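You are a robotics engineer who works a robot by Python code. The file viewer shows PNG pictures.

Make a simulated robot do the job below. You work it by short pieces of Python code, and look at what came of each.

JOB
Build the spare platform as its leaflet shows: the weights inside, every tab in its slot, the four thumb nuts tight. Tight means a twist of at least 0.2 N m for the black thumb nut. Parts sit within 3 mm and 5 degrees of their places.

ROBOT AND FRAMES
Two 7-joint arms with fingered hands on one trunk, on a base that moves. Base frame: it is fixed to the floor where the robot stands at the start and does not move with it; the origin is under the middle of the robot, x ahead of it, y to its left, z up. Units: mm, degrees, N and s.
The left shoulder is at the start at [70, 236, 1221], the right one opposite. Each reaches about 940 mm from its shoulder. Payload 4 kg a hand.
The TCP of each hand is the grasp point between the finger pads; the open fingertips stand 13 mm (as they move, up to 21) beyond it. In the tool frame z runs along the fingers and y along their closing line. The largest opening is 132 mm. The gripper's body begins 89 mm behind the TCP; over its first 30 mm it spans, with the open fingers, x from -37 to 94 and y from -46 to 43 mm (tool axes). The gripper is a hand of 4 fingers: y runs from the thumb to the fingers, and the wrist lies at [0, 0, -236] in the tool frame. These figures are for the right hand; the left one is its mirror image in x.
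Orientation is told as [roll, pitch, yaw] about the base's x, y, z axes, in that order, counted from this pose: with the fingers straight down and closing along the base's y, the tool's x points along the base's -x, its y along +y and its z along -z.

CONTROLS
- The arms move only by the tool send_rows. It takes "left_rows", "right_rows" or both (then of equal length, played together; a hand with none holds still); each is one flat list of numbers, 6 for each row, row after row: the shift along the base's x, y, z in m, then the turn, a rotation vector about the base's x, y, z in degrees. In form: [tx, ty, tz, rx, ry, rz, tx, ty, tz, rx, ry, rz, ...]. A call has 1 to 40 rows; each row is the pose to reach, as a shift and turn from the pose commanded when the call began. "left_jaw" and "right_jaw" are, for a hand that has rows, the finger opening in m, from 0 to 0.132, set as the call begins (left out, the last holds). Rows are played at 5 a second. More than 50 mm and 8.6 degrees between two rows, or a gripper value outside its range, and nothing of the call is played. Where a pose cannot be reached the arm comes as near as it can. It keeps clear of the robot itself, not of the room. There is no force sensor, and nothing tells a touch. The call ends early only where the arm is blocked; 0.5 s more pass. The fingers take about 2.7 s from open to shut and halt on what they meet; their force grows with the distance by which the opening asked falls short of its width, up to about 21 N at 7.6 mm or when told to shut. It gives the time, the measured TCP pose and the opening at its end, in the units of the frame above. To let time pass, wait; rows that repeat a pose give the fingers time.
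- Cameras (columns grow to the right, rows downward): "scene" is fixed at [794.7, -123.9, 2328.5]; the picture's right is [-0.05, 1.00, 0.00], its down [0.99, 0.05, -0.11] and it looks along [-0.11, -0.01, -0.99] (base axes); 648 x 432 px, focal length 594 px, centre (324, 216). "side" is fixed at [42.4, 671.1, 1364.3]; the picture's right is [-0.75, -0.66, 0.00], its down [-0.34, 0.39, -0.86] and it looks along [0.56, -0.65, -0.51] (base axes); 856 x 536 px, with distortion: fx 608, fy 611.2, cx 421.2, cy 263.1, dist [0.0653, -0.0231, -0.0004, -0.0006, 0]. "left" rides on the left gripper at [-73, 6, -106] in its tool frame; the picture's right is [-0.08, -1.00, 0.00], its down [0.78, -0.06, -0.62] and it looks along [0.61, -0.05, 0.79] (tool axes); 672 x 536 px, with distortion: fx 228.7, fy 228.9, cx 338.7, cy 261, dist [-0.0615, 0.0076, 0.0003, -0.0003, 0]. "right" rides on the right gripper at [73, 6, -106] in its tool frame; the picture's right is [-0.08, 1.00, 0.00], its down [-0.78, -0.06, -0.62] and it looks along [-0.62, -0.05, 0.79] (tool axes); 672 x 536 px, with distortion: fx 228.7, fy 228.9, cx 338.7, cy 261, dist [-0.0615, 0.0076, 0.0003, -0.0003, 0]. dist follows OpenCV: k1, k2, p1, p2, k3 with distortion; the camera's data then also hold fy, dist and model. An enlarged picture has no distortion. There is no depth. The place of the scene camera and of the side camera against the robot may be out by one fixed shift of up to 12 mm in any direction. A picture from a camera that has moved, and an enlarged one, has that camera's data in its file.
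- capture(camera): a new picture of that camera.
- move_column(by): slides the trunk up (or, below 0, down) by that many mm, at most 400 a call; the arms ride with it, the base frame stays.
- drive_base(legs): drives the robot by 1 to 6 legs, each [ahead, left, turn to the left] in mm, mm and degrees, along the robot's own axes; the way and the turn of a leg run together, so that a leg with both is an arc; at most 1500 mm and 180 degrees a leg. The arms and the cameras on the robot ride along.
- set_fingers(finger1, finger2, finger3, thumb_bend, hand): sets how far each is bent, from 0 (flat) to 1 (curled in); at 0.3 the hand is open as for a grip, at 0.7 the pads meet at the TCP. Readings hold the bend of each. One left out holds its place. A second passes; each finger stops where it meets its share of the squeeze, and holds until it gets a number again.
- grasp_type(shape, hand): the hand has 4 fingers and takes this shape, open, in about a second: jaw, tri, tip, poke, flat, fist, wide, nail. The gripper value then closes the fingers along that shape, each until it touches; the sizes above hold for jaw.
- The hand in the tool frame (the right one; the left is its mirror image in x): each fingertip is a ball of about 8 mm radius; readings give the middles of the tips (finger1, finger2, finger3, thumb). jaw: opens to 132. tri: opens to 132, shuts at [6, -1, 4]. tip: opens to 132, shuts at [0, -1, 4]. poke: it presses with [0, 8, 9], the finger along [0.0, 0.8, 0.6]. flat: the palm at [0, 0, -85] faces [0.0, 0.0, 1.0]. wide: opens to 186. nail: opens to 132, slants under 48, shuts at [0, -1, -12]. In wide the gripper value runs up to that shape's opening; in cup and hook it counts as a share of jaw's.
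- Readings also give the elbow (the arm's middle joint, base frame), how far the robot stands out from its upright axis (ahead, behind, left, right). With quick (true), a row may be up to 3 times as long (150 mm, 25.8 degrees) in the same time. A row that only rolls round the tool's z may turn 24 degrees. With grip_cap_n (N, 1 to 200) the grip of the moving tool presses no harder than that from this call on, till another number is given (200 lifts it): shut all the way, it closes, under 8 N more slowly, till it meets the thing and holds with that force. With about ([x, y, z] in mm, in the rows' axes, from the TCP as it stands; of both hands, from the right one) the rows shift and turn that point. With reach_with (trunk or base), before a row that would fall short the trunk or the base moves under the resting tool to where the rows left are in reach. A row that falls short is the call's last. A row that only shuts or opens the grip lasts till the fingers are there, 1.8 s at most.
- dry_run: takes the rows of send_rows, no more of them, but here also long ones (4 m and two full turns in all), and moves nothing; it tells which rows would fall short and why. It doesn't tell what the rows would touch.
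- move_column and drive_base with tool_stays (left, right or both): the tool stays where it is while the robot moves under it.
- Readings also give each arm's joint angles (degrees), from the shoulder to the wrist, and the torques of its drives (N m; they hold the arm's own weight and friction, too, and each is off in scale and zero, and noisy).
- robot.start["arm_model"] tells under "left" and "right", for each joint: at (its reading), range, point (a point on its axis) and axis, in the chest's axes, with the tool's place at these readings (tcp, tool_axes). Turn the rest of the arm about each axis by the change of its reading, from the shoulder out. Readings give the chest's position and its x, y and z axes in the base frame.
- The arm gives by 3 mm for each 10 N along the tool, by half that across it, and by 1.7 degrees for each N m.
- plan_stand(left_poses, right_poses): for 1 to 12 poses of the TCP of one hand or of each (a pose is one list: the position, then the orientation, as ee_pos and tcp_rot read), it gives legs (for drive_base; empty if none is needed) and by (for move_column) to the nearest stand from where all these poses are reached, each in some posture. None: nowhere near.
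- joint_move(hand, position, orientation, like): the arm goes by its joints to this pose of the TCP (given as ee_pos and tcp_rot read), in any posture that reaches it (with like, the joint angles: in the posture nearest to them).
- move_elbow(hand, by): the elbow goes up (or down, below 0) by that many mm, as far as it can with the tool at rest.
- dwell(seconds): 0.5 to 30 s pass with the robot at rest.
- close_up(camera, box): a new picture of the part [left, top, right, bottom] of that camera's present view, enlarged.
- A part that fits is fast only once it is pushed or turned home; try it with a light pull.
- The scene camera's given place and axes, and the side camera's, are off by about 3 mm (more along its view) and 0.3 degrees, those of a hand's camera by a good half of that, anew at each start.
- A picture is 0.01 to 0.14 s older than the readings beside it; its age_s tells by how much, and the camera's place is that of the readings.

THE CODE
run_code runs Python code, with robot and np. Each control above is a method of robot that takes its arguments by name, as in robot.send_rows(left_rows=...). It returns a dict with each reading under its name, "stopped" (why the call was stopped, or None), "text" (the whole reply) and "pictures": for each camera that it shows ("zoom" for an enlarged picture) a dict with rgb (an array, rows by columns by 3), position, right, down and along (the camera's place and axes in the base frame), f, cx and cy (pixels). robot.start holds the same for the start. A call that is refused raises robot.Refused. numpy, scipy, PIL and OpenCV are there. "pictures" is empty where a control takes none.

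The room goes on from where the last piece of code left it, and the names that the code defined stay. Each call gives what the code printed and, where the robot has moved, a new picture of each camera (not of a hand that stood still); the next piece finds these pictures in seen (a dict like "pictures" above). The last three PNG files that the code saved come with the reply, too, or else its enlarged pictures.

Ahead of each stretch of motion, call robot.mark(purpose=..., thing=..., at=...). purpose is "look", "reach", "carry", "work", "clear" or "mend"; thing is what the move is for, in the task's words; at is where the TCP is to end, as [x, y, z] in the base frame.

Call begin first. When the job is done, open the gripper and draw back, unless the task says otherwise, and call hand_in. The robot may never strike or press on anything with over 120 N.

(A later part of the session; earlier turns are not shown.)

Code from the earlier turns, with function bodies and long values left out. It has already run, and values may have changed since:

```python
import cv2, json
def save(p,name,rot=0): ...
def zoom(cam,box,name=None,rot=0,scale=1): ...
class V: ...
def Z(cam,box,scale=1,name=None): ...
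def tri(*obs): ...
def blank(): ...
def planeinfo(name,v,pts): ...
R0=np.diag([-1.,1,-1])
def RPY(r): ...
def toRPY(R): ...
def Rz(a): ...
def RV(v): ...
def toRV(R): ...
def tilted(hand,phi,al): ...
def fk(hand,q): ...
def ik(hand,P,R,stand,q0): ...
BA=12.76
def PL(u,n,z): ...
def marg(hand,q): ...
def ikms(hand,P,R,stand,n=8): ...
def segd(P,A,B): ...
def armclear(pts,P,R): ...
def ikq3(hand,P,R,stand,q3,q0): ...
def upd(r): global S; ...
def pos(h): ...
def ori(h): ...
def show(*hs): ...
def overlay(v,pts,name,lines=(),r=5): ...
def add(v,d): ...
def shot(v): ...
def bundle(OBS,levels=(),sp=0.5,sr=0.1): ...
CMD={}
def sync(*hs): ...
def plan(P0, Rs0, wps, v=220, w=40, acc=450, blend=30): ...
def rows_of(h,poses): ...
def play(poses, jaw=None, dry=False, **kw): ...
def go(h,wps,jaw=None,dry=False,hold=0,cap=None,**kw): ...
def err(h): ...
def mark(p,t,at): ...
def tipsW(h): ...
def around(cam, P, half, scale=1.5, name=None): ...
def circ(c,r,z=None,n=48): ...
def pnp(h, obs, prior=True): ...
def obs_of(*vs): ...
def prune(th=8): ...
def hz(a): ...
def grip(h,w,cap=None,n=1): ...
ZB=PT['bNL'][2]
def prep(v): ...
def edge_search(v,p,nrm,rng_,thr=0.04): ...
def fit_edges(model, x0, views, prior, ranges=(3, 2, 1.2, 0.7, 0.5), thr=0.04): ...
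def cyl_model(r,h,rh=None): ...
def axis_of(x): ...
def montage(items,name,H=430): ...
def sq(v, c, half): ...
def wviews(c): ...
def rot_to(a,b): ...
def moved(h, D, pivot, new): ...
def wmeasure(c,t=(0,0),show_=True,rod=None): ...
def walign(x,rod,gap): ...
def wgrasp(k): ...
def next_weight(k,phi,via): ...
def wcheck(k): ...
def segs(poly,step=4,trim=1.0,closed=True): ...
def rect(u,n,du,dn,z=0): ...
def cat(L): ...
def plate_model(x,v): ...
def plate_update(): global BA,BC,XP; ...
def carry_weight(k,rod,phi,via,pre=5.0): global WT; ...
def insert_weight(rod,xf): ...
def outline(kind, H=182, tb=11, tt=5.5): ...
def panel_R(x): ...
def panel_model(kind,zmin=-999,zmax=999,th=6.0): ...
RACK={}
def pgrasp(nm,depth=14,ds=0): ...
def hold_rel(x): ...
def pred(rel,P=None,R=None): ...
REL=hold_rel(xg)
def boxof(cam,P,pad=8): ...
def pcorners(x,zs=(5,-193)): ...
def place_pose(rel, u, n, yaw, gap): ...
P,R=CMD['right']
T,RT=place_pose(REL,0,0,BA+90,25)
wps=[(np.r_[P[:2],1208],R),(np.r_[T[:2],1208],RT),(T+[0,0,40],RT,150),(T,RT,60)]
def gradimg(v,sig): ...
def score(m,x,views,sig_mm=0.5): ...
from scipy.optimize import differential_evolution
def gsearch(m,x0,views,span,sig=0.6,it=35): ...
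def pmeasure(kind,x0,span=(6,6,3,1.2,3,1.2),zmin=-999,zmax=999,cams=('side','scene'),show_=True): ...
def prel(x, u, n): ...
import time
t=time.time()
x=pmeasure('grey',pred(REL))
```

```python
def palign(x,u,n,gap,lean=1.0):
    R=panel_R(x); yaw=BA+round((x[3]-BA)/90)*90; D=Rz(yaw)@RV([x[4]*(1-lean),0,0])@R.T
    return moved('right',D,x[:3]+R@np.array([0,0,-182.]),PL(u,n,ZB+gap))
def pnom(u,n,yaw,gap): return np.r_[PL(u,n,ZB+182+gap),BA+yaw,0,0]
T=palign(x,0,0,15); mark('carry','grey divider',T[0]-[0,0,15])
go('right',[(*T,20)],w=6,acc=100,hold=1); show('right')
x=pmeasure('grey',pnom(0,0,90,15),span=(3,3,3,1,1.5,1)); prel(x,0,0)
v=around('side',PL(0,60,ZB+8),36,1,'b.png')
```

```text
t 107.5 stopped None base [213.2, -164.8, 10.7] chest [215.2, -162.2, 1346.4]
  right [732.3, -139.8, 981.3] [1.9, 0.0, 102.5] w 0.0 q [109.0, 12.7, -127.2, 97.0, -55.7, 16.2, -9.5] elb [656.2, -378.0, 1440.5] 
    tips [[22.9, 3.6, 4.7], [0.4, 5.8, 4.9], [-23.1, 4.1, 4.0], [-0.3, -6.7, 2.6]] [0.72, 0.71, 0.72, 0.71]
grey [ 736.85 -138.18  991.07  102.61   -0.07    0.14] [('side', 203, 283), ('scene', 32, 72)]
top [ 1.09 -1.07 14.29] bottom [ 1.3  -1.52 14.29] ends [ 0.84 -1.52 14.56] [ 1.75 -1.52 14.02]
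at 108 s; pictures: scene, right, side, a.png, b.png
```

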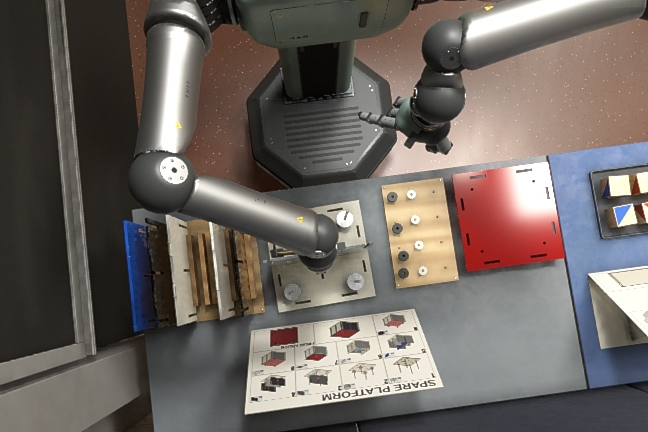

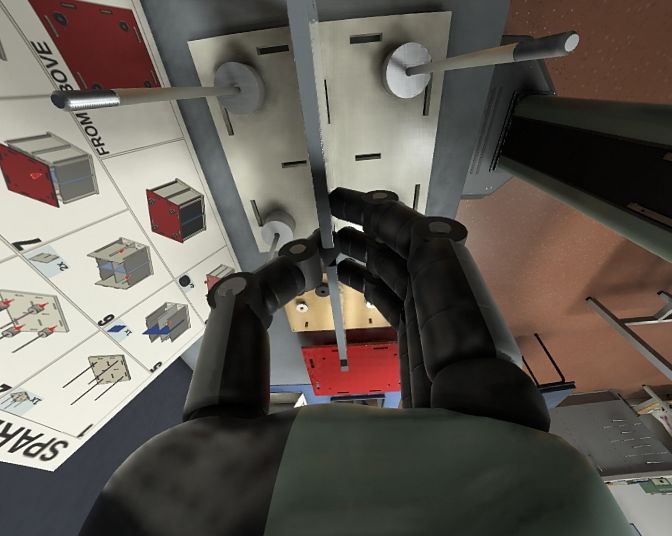

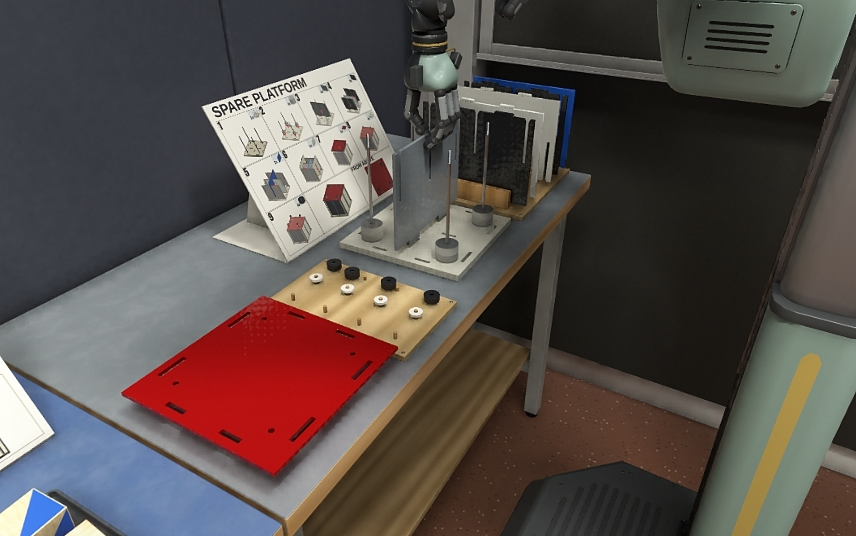

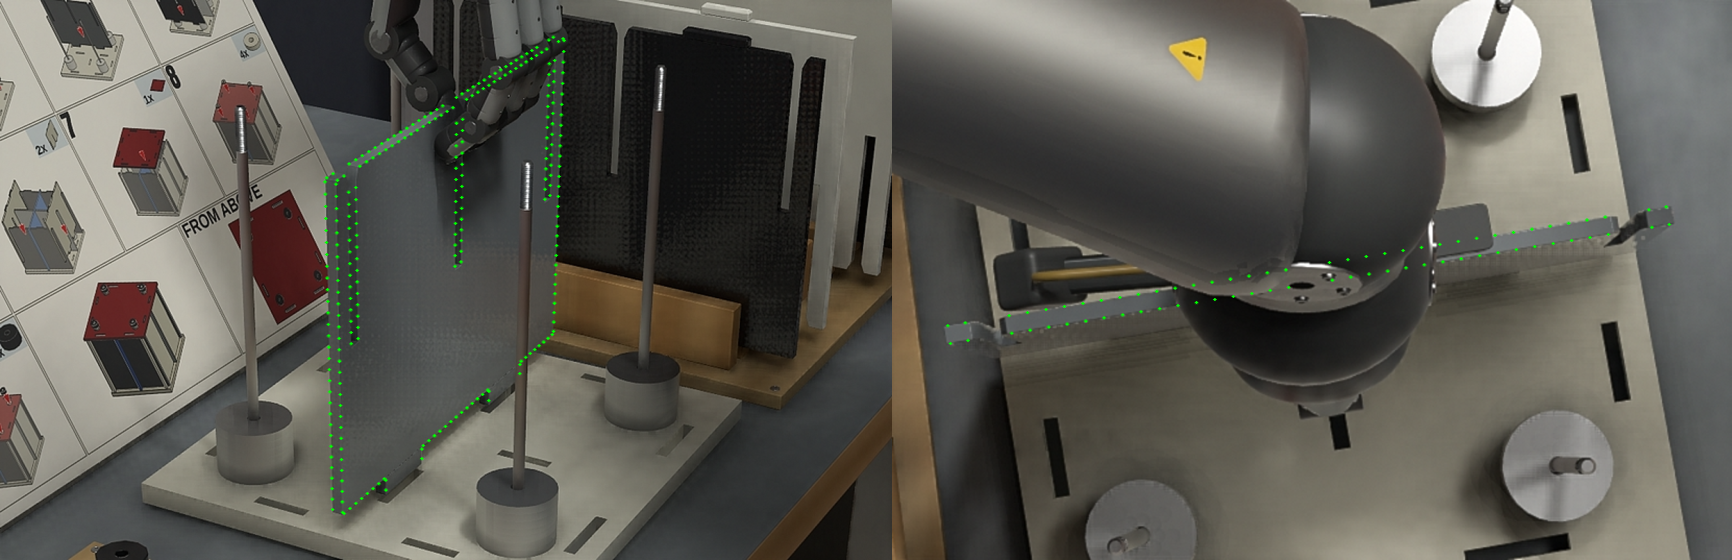

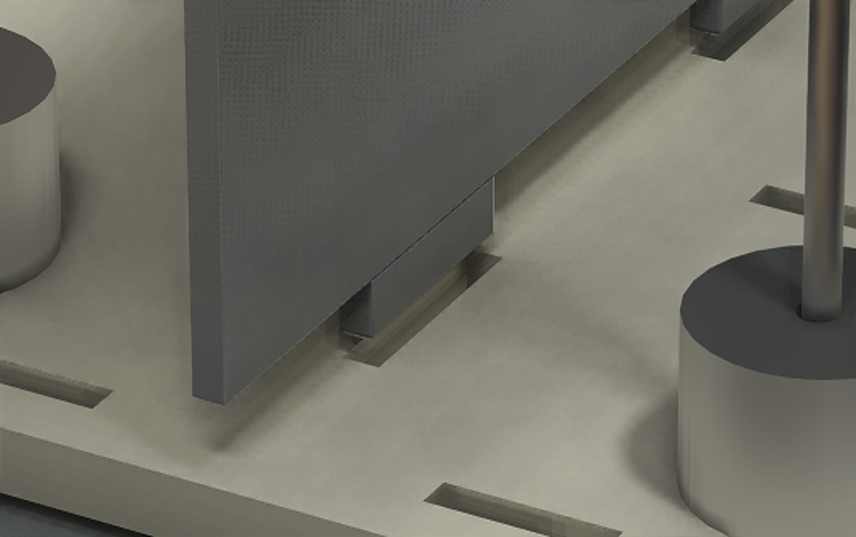

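```python
T=palign(x,0,0,13); go('right',[(*T,8)],w=4,acc=100)
x=pmeasure('grey',pnom(0,0,90,13),span=(2.5,2.5,2.5,1,1,1),show_=False); prel(x,0,0)
T=palign(x,0,0,12); go('right',[(*T,8),(T[0]-[0,0,6],T[1],10)],w=4,acc=100,blend=0.5); show('right'); print(err('right'))
x=pmeasure('grey',pnom(0,0,90,7),span=(2.5,2.5,5,1,1,1.5),show_=False); prel(x,0,0)
v=around('side',PL(0,20,ZB+8),45,1,'b.png')
```

```text
grey [ 735.04 -137.    989.46  103.14    0.28    0.13] [('side', 212, 283), ('scene', 36, 72)]
top [-0.41  0.48 12.68] bottom [-1.3   0.08 12.68] ends [-0.73  0.08 12.92] [-1.86  0.08 12.44]
t 109.3 stopped None base [213.2, -164.8, 10.7] chest [215.3, -162.2, 1346.4]
  right [730.0, -138.6, 973.8] [1.5, -0.3, 102.6] w 0.0 q [108.3, 13.0, -127.3, 97.3, -55.1, 14.9, -9.4] elb [655.9, -376.6, 1436.0] 
    tips [[22.9, 3.6, 4.7], [0.4, 5.8, 4.9], [-23.1, 4.1, 4.0], [-0.3, -6.7, 2.6]] [0.72, 0.71, 0.72, 0.71]
(array([ 0.24, -0.08,  1.12]), array([0.11, 0.34, 0.23]))
grey [ 735.36 -137.39  983.45  102.76    0.47   -0.95] [('side', 164, 283), ('scene', 25, 72)]
top [-0.19  0.03  6.66] bottom [-1.68  3.07  6.7 ] ends [-1.87  3.08  4.86] [-1.49  3.05  8.53]
at 109 s; pictures: scene, right, side, b.png
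```

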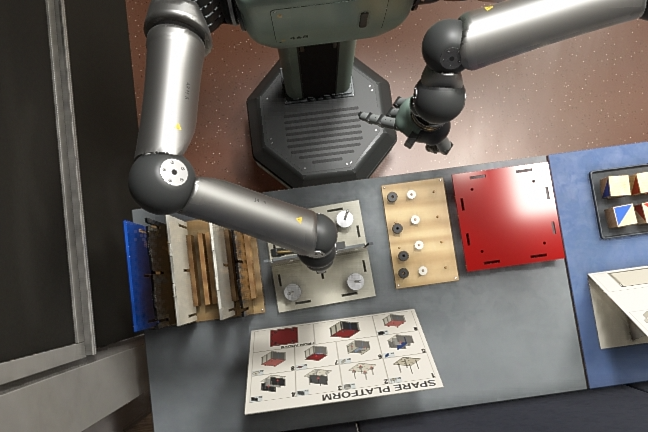

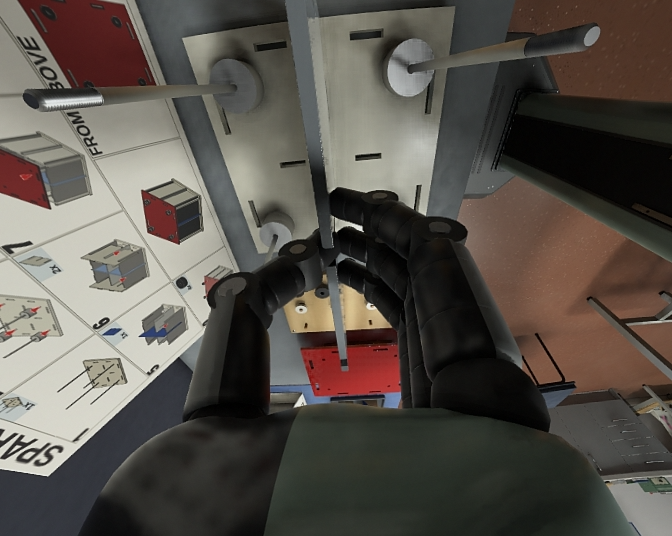

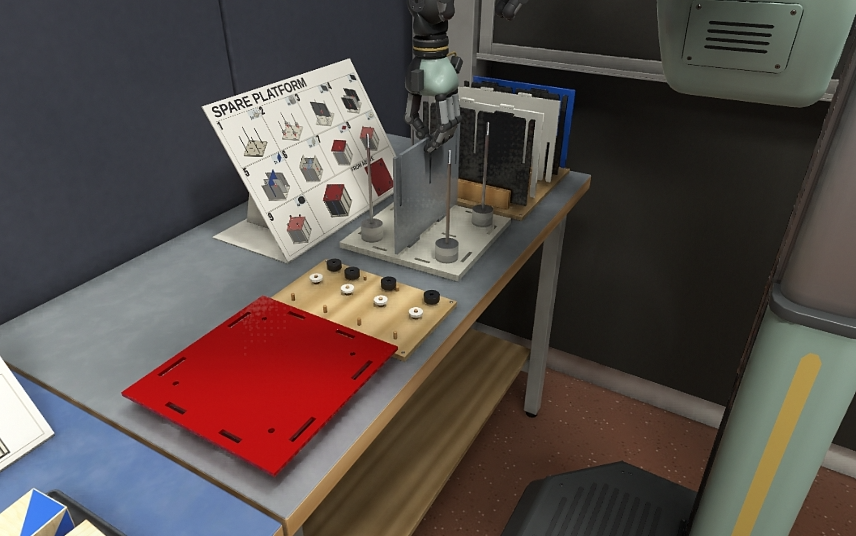

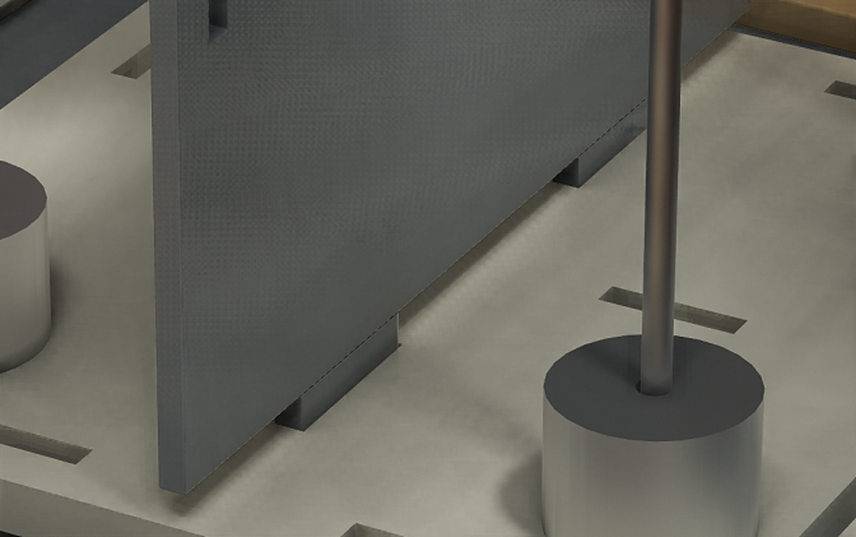

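```python
P,R=CMD['right']; mark('work','grey divider',P-[0,0,8.5]); go('right',[(P-[0,0,8.5],R,15)],acc=100,hold=1); show('right'); print(err('right'))
x=pmeasure('grey',pnom(0,0,90,0),span=(1.5,1.5,2,0.5,0.6,0.4),show_=False); prel(x,0,0)
v=around('side',PL(0,20,ZB+8),45,1,'b.png')
```

```text
t 110.4 stopped None base [213.2, -164.8, 10.7] chest [213.6, -162.8, 1347.8]
  right [730.0, -138.8, 966.7] [1.4, -0.3, 102.5] w 0.0 q [107.3, 12.6, -127.5, 96.7, -54.7, 14.3, -9.5] elb [657.6, -376.5, 1429.4] 
    tips [[22.9, 3.6, 4.7], [0.4, 5.8, 4.9], [-23.1, 4.1, 4.0], [-0.3, -6.7, 2.6]] [0.72, 0.71, 0.72, 0.71]
(array([ 0.24, -0.28,  2.52]), array([0.13, 0.24, 0.13]))
grey [ 735.53 -137.07  976.93  102.71    0.05    0.05] [('side', 211, 283), ('scene', 36, 72)]
top [0.05 0.3  0.15] bottom [-0.12  0.13  0.15] ends [-0.38  0.13  0.25] [0.14 0.13 0.05]
at 110 s; pictures: scene, right, side, b.png
```

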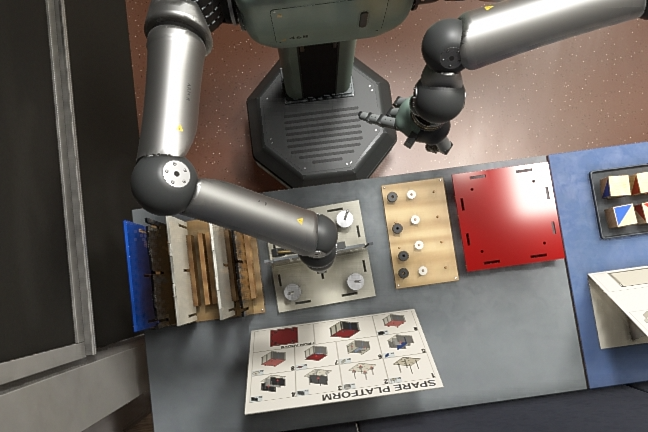

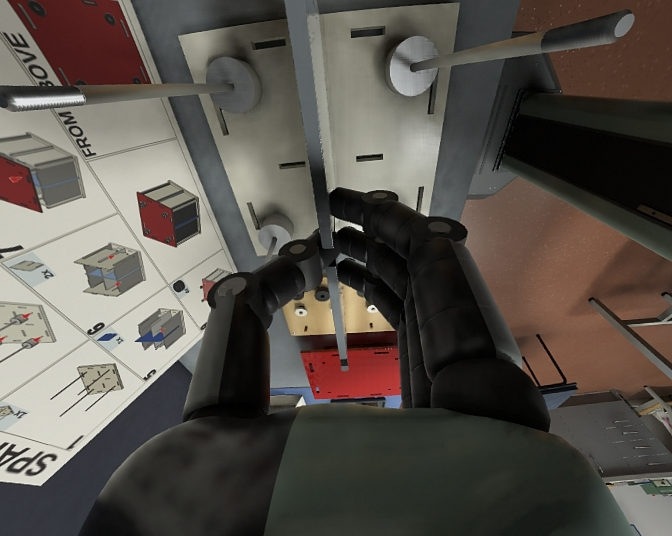

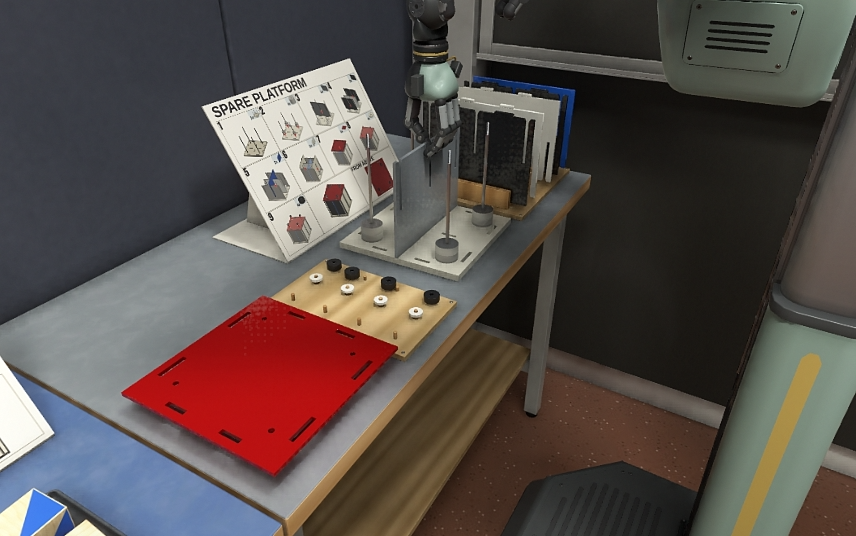

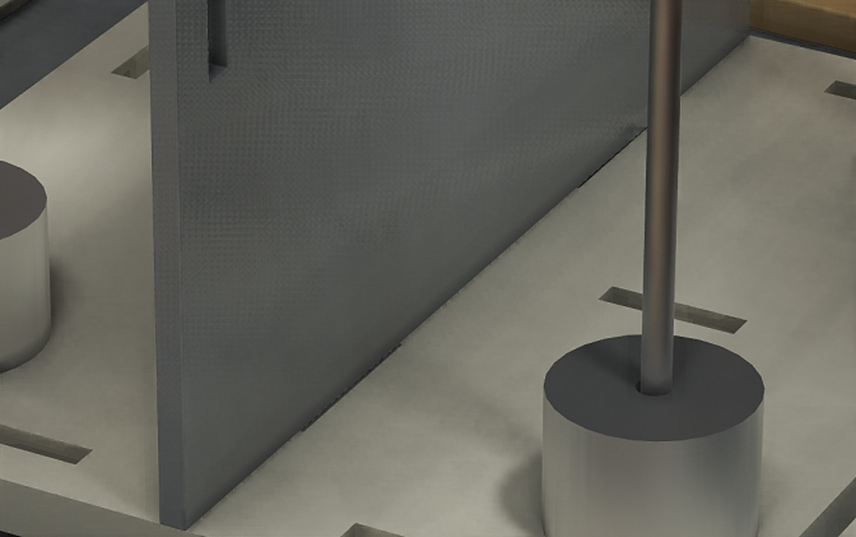

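```python
RELS=hold_rel(x); print(RELS[0],toRV(RELS[1]@R0.T))
def pgrasp(nm,depth=14,yc=-3.5):
    x=RACK[nm]; R=RPY([0,0,x[3]]); return x[:3]-[0,0,depth]-R@np.array([0,yc,4.5]),R
def to_rack(nm,name,prev,yc=-3.5,depth=14,release=True):
    P,R=CMD['right']
    if release: mark('clear',prev,P+[0,0,70]); grip('right',19)
    sync('right'); P,R=CMD['right']; G,RG=pgrasp(nm,depth,yc); mark('reach',name,G)
    go('right',[(np.r_[P[:2],1040],R,110),(np.r_[G[:2],1040],RG),(G+[0,0,24],RG,90)],blend=[22,22],jaw=None if release else 19)
    sync('right'); go('right',[(G,RG,60)]); show('right'); print(err('right'))
to_rack('black1','black wall','grey divider'); plate_update()
xg=pmeasure('grey',pnom(0,0,90,0),span=(4,1.5,2,0.5,1.5,0.4),show_=False); prel(xg,0,0)
v=Z('right',[200,60,480,330],1); overlay(v,tipsW('right'),'a.png',r=0)
```

```text
[ -0.54  -5.52 -10.37] [ 1.35  0.36 -0.21]
t 117.8 stopped None base [213.2, -164.8, 10.7] chest [212.7, -165.1, 1344.8]
  right [764.7, -317.4, 973.1] [-0.1, 0.1, 11.1] w 18.4 q [106.6, 41.0, -124.9, 103.6, -64.1, 6.6, 59.7] elb [627.9, -539.0, 1409.0] 
    tips [[22.8, 16.9, 4.7], [0.2, 17.1, 5.5], [-23.0, 18.0, 5.7], [-0.4, -19.0, 3.5]] [0.65, 0.64, 0.64, 0.65]
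(array([-0.49,  0.21, -0.93]), array([-0.12,  0.08,  0.13]))
plate [ 735.57 -137.49   12.84] [ 0.02 -0.11 -0.04] [('scene', 79, 316)]
grey [ 735.37 -137.01  976.94  102.85    0.09    0.04] [('side', 239, 283), ('scene', 60, 72)]
top [-0.09  0.52  0.16] bottom [-0.37  0.38  0.16] ends [-0.34  0.38  0.24] [-0.39  0.38  0.08]
at 118 s; pictures: scene, right, side, a.png
```

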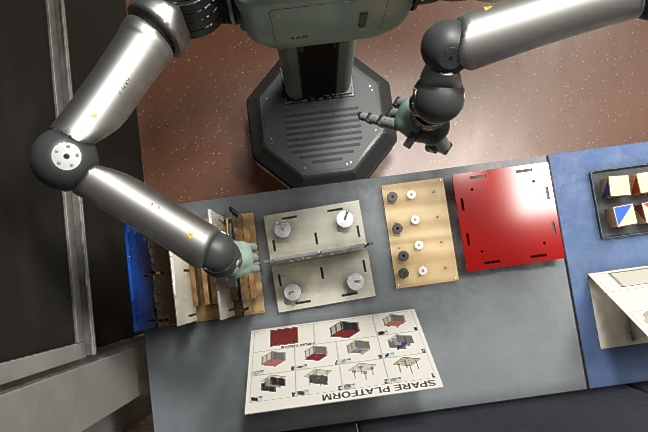

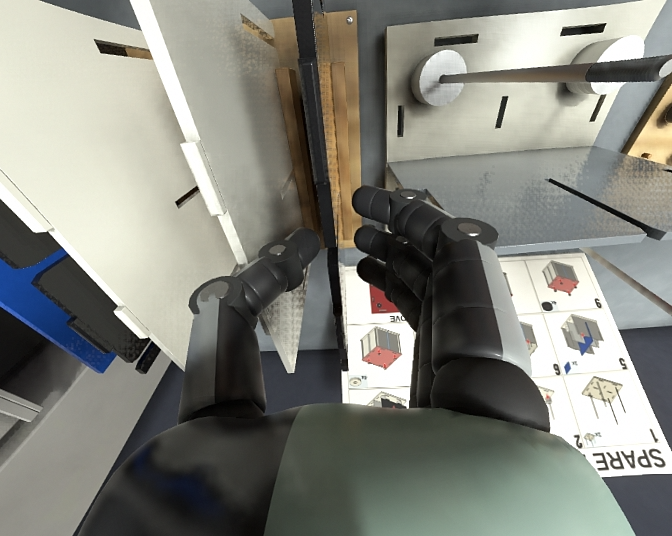

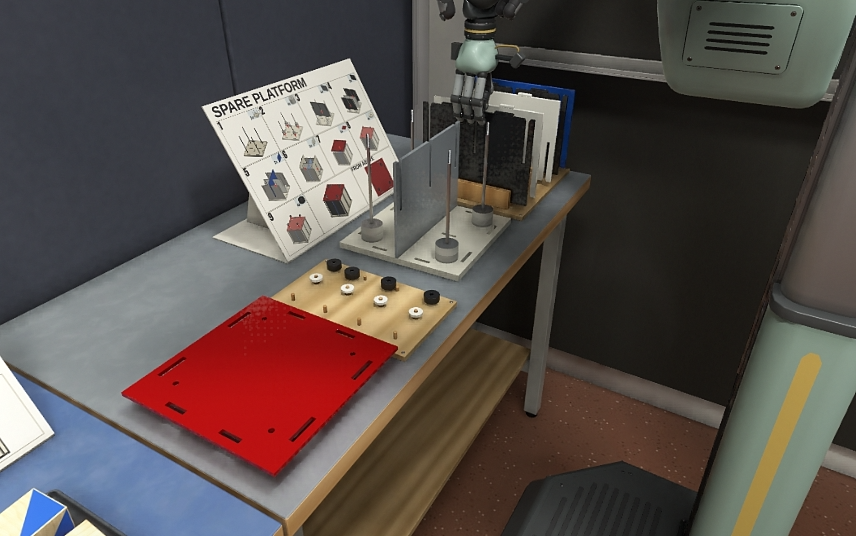

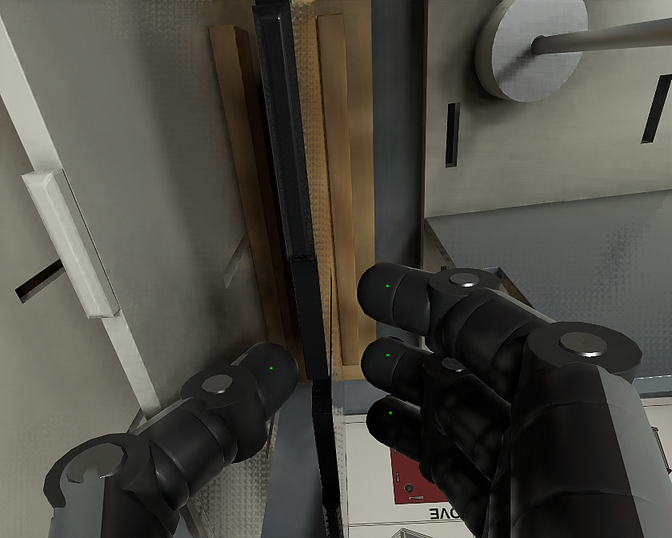

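```python
def carry_panel(name,kind,u,n,yaw,gap,rel,dry=False,**kw):
    grip('right',0,cap=200,n=2); show('right')
    sync('right'); P,R=CMD['right']; T,RT=place_pose(rel,u,n,BA+yaw,gap)
    wps=[(P+[0,0,22],R,50),(np.r_[P[:2],1210],R),(np.r_[T[:2],1210],RT),(T+[0,0,25],RT,150),(T,RT,60)]
    mark('carry',name,T)
    go('right',wps,blend=[1,12,12,1],v=180,w=36,acc=350,hold=1); show('right'); print(pred(rel))
    x=pmeasure(kind,pred(rel),**kw); prel(x,u,n); return x
x=carry_panel('black wall','black',111,0,90,50,RELS,span=(5,5,3,1.2,2.5,1.2))
```

```text
t 119.5 stopped None base [213.2, -164.8, 10.7] chest [213.0, -165.1, 1344.8]
  right [764.0, -317.6, 974.1] [0.0, 0.1, 11.1] w 0.3 q [106.5, 41.0, -124.9, 103.6, -64.0, 6.6, 59.7] elb [628.2, -537.5, 1410.5] 
    tips [[22.9, 4.5, 3.9], [-0.2, 6.1, 4.2], [-23.1, 4.7, 4.1], [0.7, -7.0, 1.4]] [0.71, 0.71, 0.71, 0.71]
t 126.7 stopped None base [213.2, -164.8, 10.7] chest [214.5, -162.1, 1344.1]
  right [838.5, -113.1, 1014.7] [1.5, -0.2, 102.3] w 0.0 q [106.5, 4.2, -127.5, 67.7, -62.1, 29.8, -26.8] elb [654.9, -321.7, 1423.7] 
    tips [[22.9, 4.5, 3.9], [-0.2, 6.1, 4.2], [-22.2, 4.0, 4.1], [0.7, -7.0, 1.4]] [0.71, 0.71, 0.72, 0.71]
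[ 844.04 -111.37 1024.92  102.51    0.15    0.15]
black [ 843.25 -112.68 1025.6   101.81   -0.5     0.08] [('side', 156, 259), ('scene', 14, 48)]
top [-0.5   0.27 48.82] bottom [ 1.08 -0.03 48.83] ends [-0.88 -0.01 48.99] [ 3.05 -0.04 48.67]
at 127 s; pictures: scene, right, side, a.png
```

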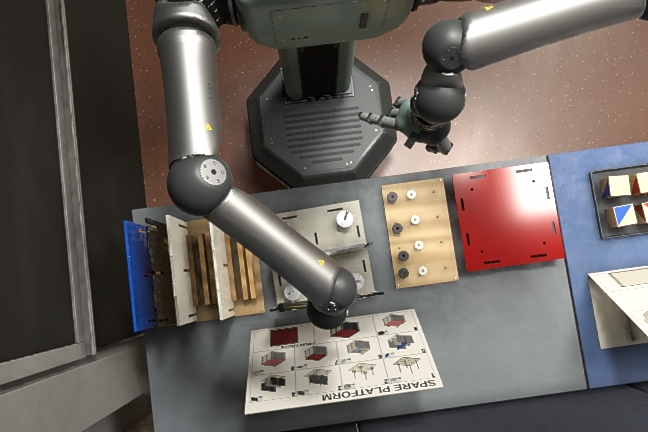

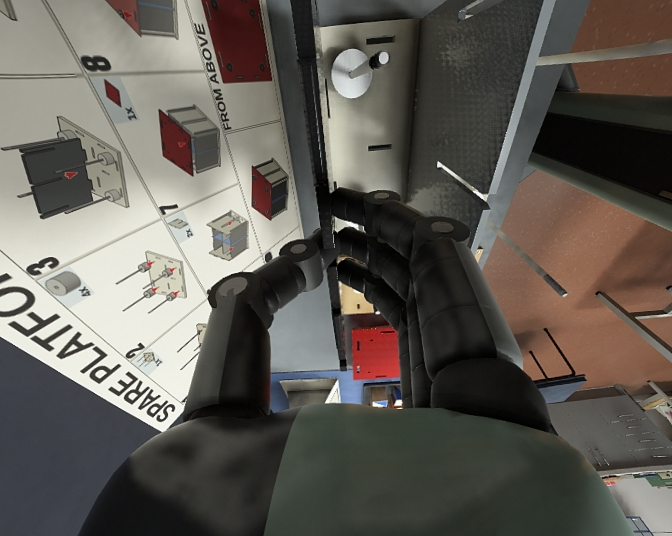

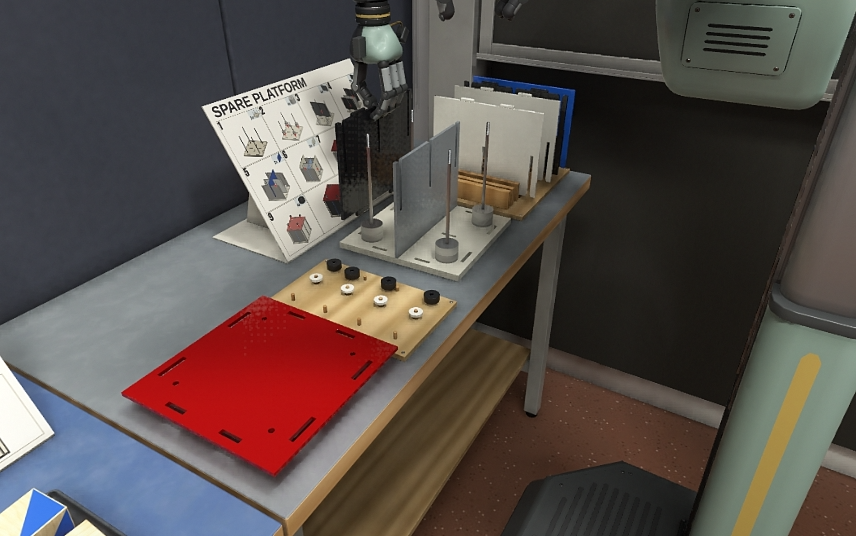

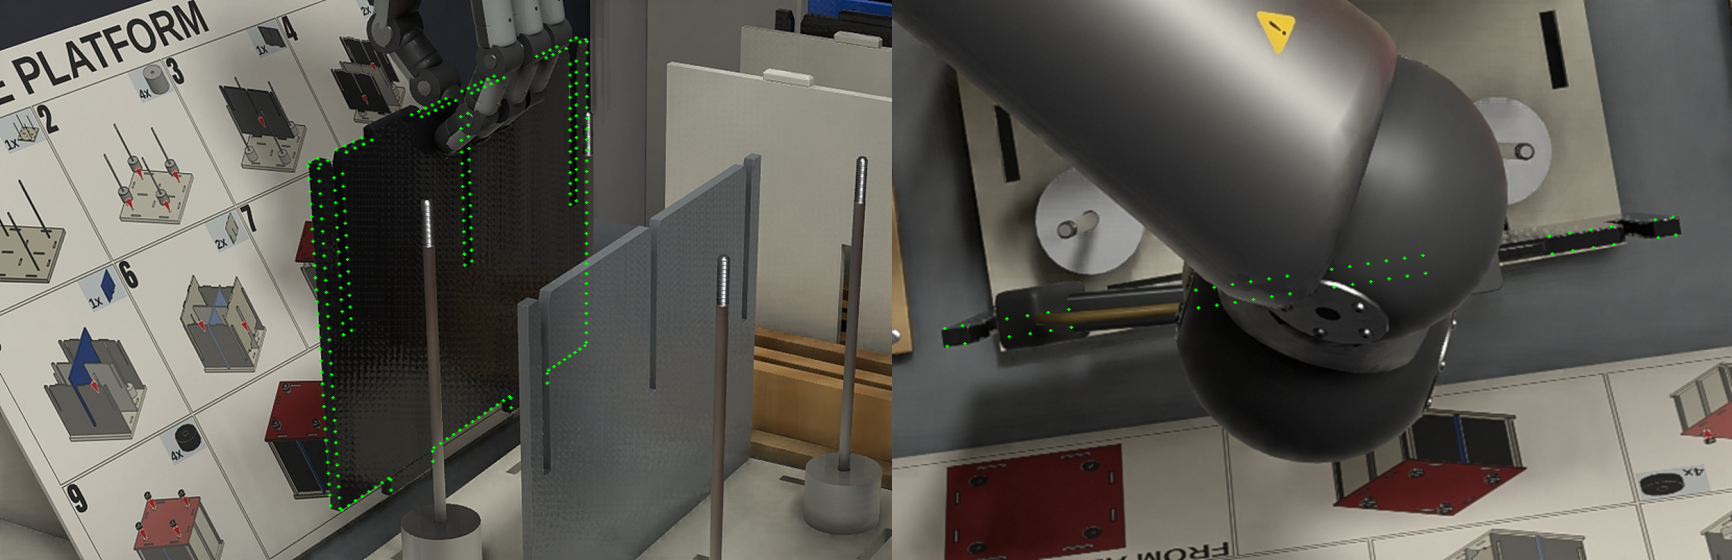

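```python
_pm=panel_model
def panel_model(kind,zmin=-999,zmax=999,th=6.0):
    m0=_pm(kind,zmin,zmax,th); tt=np.linspace(-2,2,9)
    E=np.array([[s,t,0] for s in(-125,125) for t in tt]); ET=np.tile([0,1.,0],(len(E),1))
    def m(x,v):
        P,T=m0(x,v)
        if v.cam=='scene' and zmax>=0: R=panel_R(x); P=np.vstack([P,E@R.T+x[:3]]); T=np.vstack([T,ET@R.T])
        return P,T
    return m
def pstep(kind,x,u,n,yaw,gap,v=30,span=(2.5,2.5,2.5,0.8,1,0.8),**kw):
    T=palign(x,u,n,gap); go('right',[(*T,v)],w=6,acc=150,hold=1)
    x=pmeasure(kind,pnom(u,n,yaw,gap),span=span,**kw); prel(x,u,n); return x
mark('carry','black wall',pos('right')-[0,0,49])
x=pstep('black',x,110,0,90,14.5,v=40)
v=around('side',PL(110,60,ZB+8),30,1,'b.png')
```

```text
black [ 843.08 -112.57  992.1   102.89   -0.27    0.21] [('side', 139, 259), ('scene', 33, 66)]
top [ 0.36  0.42 15.31] bottom [ 1.2  -0.26 15.32] ends [ 1.31 -0.26 15.73] [ 1.1  -0.26 14.91]
at 129 s; pictures: scene, right, side, a.png, b.png
```

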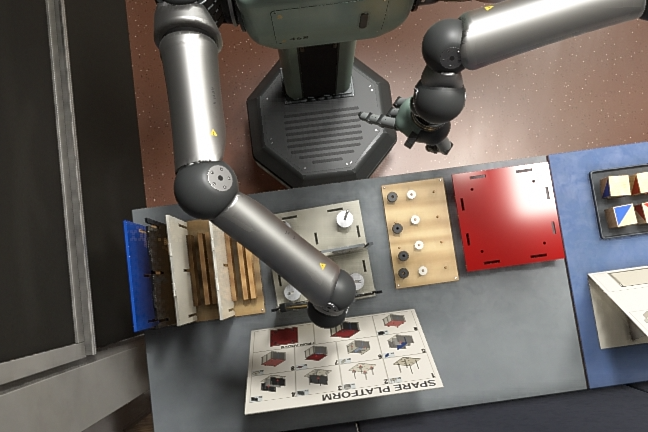

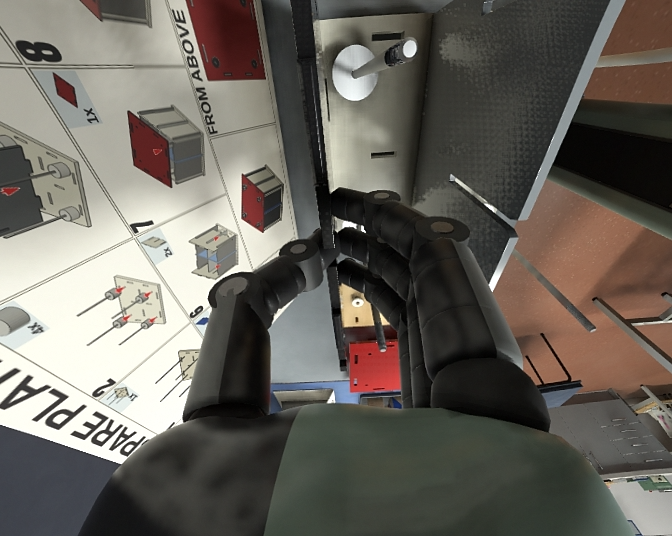

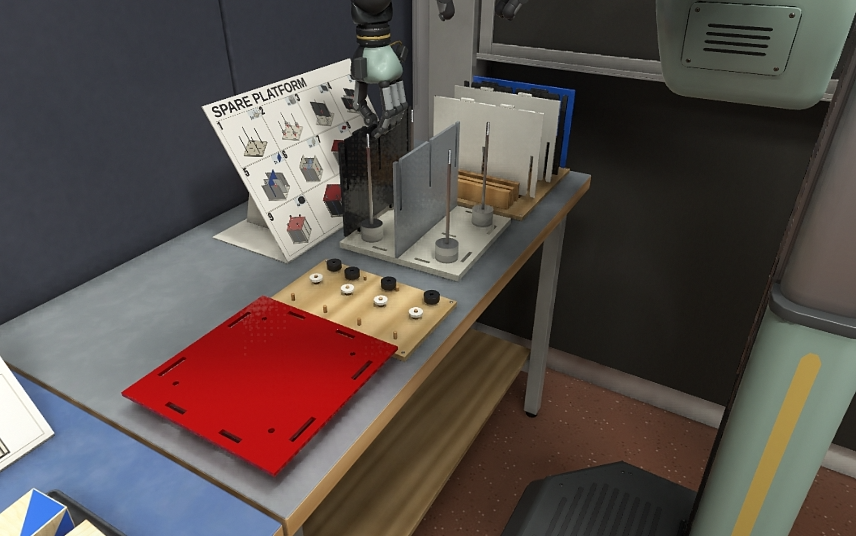

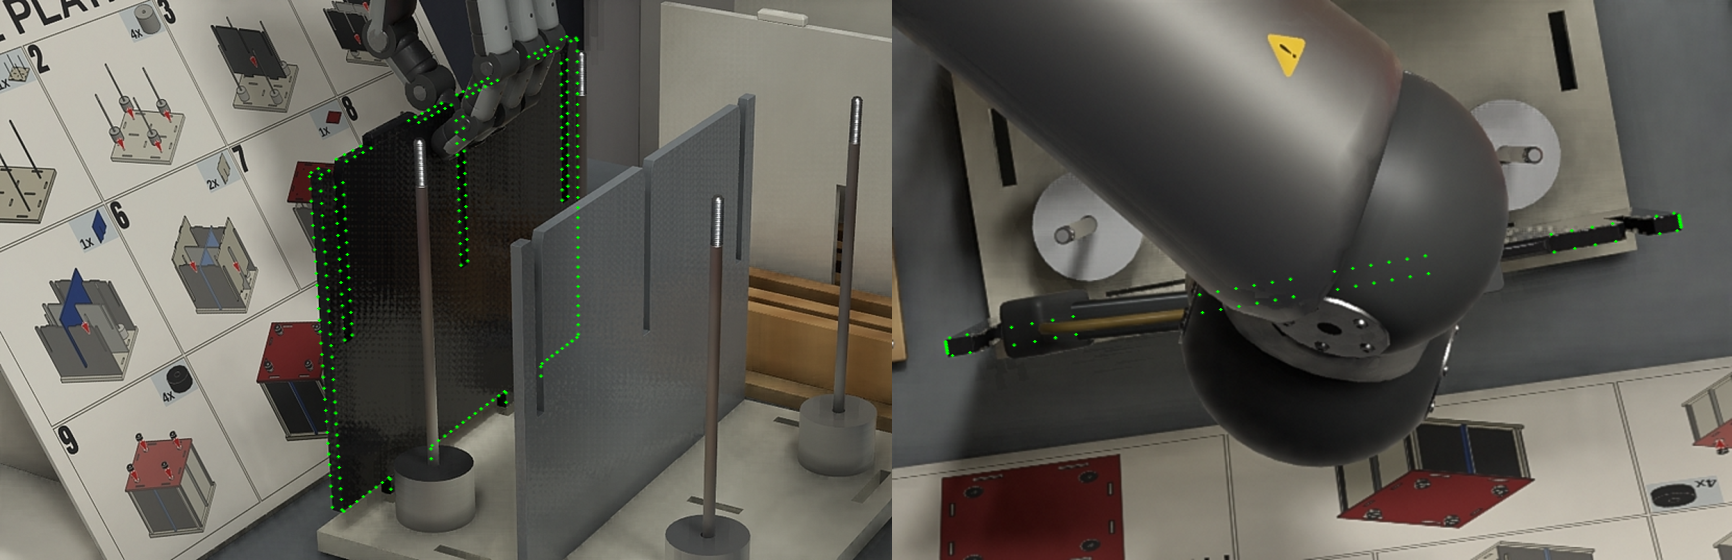

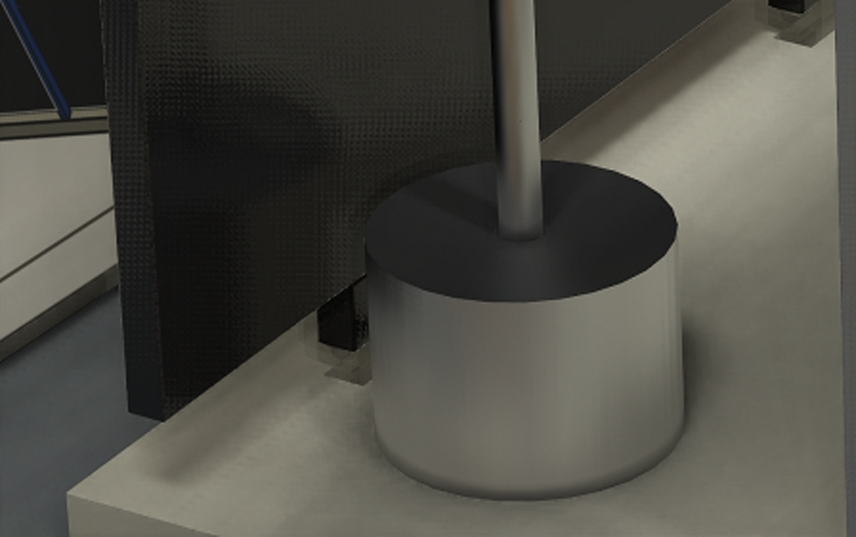

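```python
def pfine(x,u,n,gap):
    R=panel_R(x); B=x[:3]+R@np.array([0,0,-190.]); P,Rc=CMD['right']
    return P+PL(u,n,ZB+gap-8)-B,Rc
T=pfine(x,110,0,13); go('right',[(*T,8)],acc=100,hold=1)
x=pmeasure('black',pnom(110,0,90,13),span=(2,2,2,0.6,0.8,0.6),show_=False); prel(x,110,0)
e=Rz(-BA)@(x[:3]+panel_R(x)@np.array([0,0,-190.])-PL(110,0,ZB)); print(e)
if np.abs(e[:2]).max()<1.5:
    T=pfine(x,110,0,12); go('right',[(*T,8),(T[0]-[0,0,6],T[1],10)],acc=100,blend=0.5); show('right'); print(err('right'))
    x=pmeasure('black',pnom(110,0,90,7),span=(1.5,1.5,5,0.5,0.8,1),show_=False); prel(x,110,0)
v=around('side',PL(110,20,ZB+8),36,1,'b.png')
```

```text
black [ 842.19 -112.9   989.94  102.88   -0.35    0.2 ] [('side', 147, 259), ('scene', 30, 66)]
top [-0.58  0.29 13.16] bottom [ 0.55 -0.35 13.17] ends [ 0.63 -0.35 13.55] [ 0.47 -0.35 12.78]
[ 0.6  -0.38  5.17]
t 130.8 stopped None base [213.2, -164.8, 10.7] chest [214.5, -162.0, 1344.1]
  right [837.7, -115.6, 971.5] [1.9, -0.1, 103.4] w 0.0 q [102.0, 3.4, -128.8, 65.7, -59.5, 27.4, -27.8] elb [657.5, -317.6, 1398.7] 
    tips [[22.9, 4.5, 3.9], [-0.2, 6.1, 4.2], [-22.2, 4.0, 4.1], [0.7, -7.0, 1.4]] [0.71, 0.71, 0.72, 0.71]
(array([ 1.87, -0.82, -1.28]), array([-0.35, -0.03, -0.24]))
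black [ 841.54 -113.56  981.87  102.85   -0.24    0.04] [('side', 150, 259), ('scene', 30, 66)]
top [-1.37 -0.21  5.08] bottom [-0.6  -0.34  5.09] ends [-0.58 -0.34  5.16] [-0.62 -0.34  5.01]
at 131 s; pictures: scene, right, side, b.png
```

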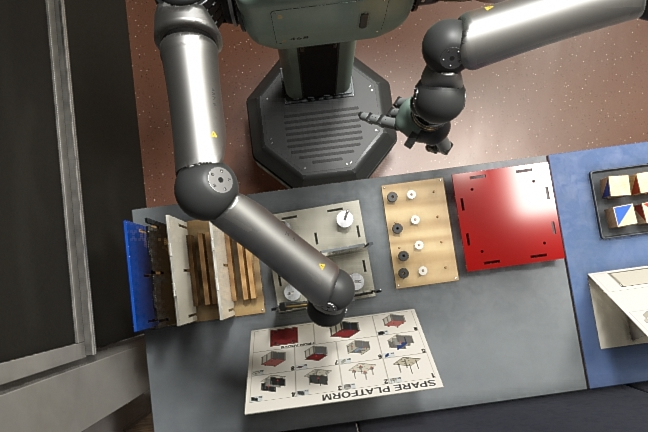

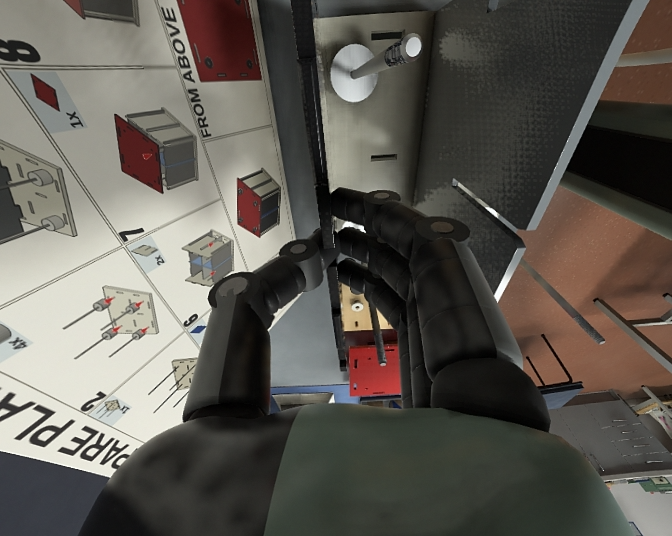

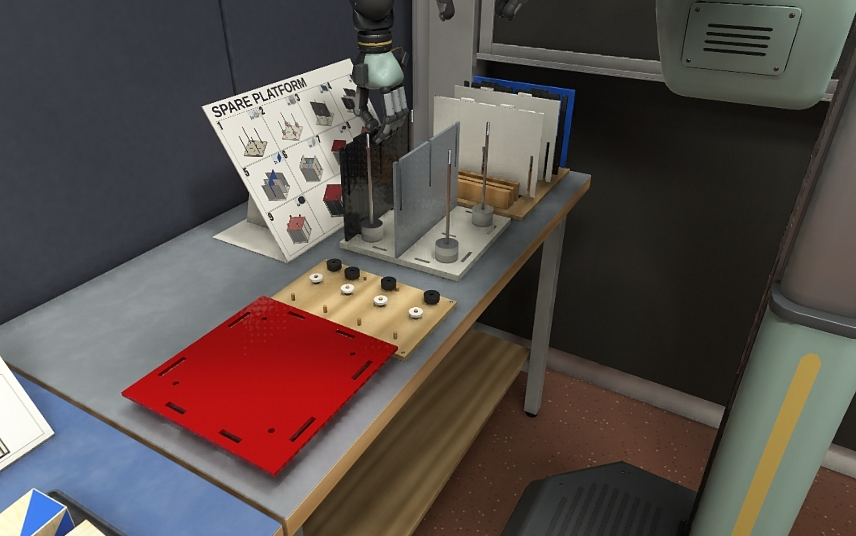

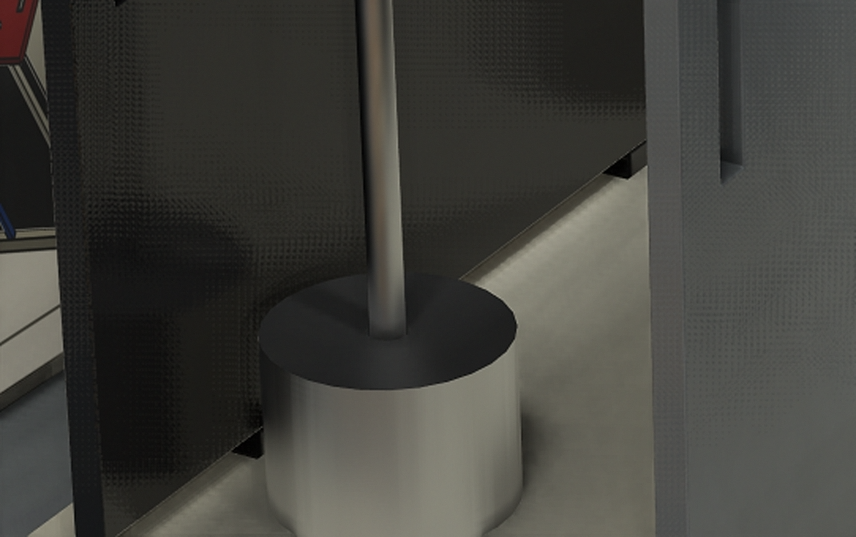

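```python
def seat(name,kind,x,u,n,yaw,extra=2.0):
    P,R=CMD['right']; d=PL(u,n,ZB+182)-x[:3]; T=P+d*[0.7,0.7,1]-[0,0,extra]; mark('work',name,T)
    go('right',[(T,R,15)],acc=100,hold=1); print(err('right'))
    x=pmeasure(kind,pnom(u,n,yaw,0),span=(1.5,1.5,3,0.5,0.6,0.5),show_=False); prel(x,u,n); return x
x=seat('black wall','black',x,110,0,90)
if x[2]-ZB-182<0.8:
    RELB=hold_rel(x); print(RELB[0],toRV(RELB[1]@R0.T))
    to_rack('black2','black wall','black wall',yc=-2.5,depth=13.5)
    xg=pmeasure('black',pnom(110,0,90,0),span=(4,1.5,2,0.5,1.5,0.4),show_=False); prel(xg,110,0)
v=Z('right',[200,60,480,330],1); overlay(v,tipsW('right'),'a.png',r=0)
```

```text
(array([0.47, 0.23, 1.3 ]), array([-0.2 , -0.2 , -0.35]))
black [ 841.56 -112.78  977.11  102.89   -0.31    0.12] [('side', 154, 259), ('scene', 31, 66)]
top [-1.17  0.55  0.33] bottom [-0.2   0.17  0.34] ends [-0.1   0.17  0.56] [-0.3   0.17  0.11]
[ -0.41  -4.26 -10.24] [2.01 0.31 0.42]
t 139.6 stopped None base [213.2, -164.8, 10.7] chest [213.3, -163.4, 1343.1]
  right [803.5, -507.0, 974.7] [0.0, 0.2, 10.7] w 18.2 q [108.6, 60.0, -127.4, 91.2, -68.5, 8.6, 29.7] elb [560.2, -632.0, 1385.6] 
    tips [[23.2, 17.8, 5.6], [-0.3, 16.8, 4.5], [-23.2, 17.6, 6.4], [-0.1, -20.8, 3.8]] [0.64, 0.64, 0.64, 0.65]
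(array([2.02, 0.09, 0.05]), array([-0.04,  0.2 , -0.06]))
black [ 846.17 -111.3   977.24  102.81    1.29    0.65] [('side', 42, 259), ('scene', 16, 66)]
top [3.66 0.96 0.46] bottom [-0.43 -1.11  0.52] ends [-0.45 -1.11  1.77] [-0.42 -1.12 -0.74]
at 140 s; pictures: scene, right, side, a.png
```

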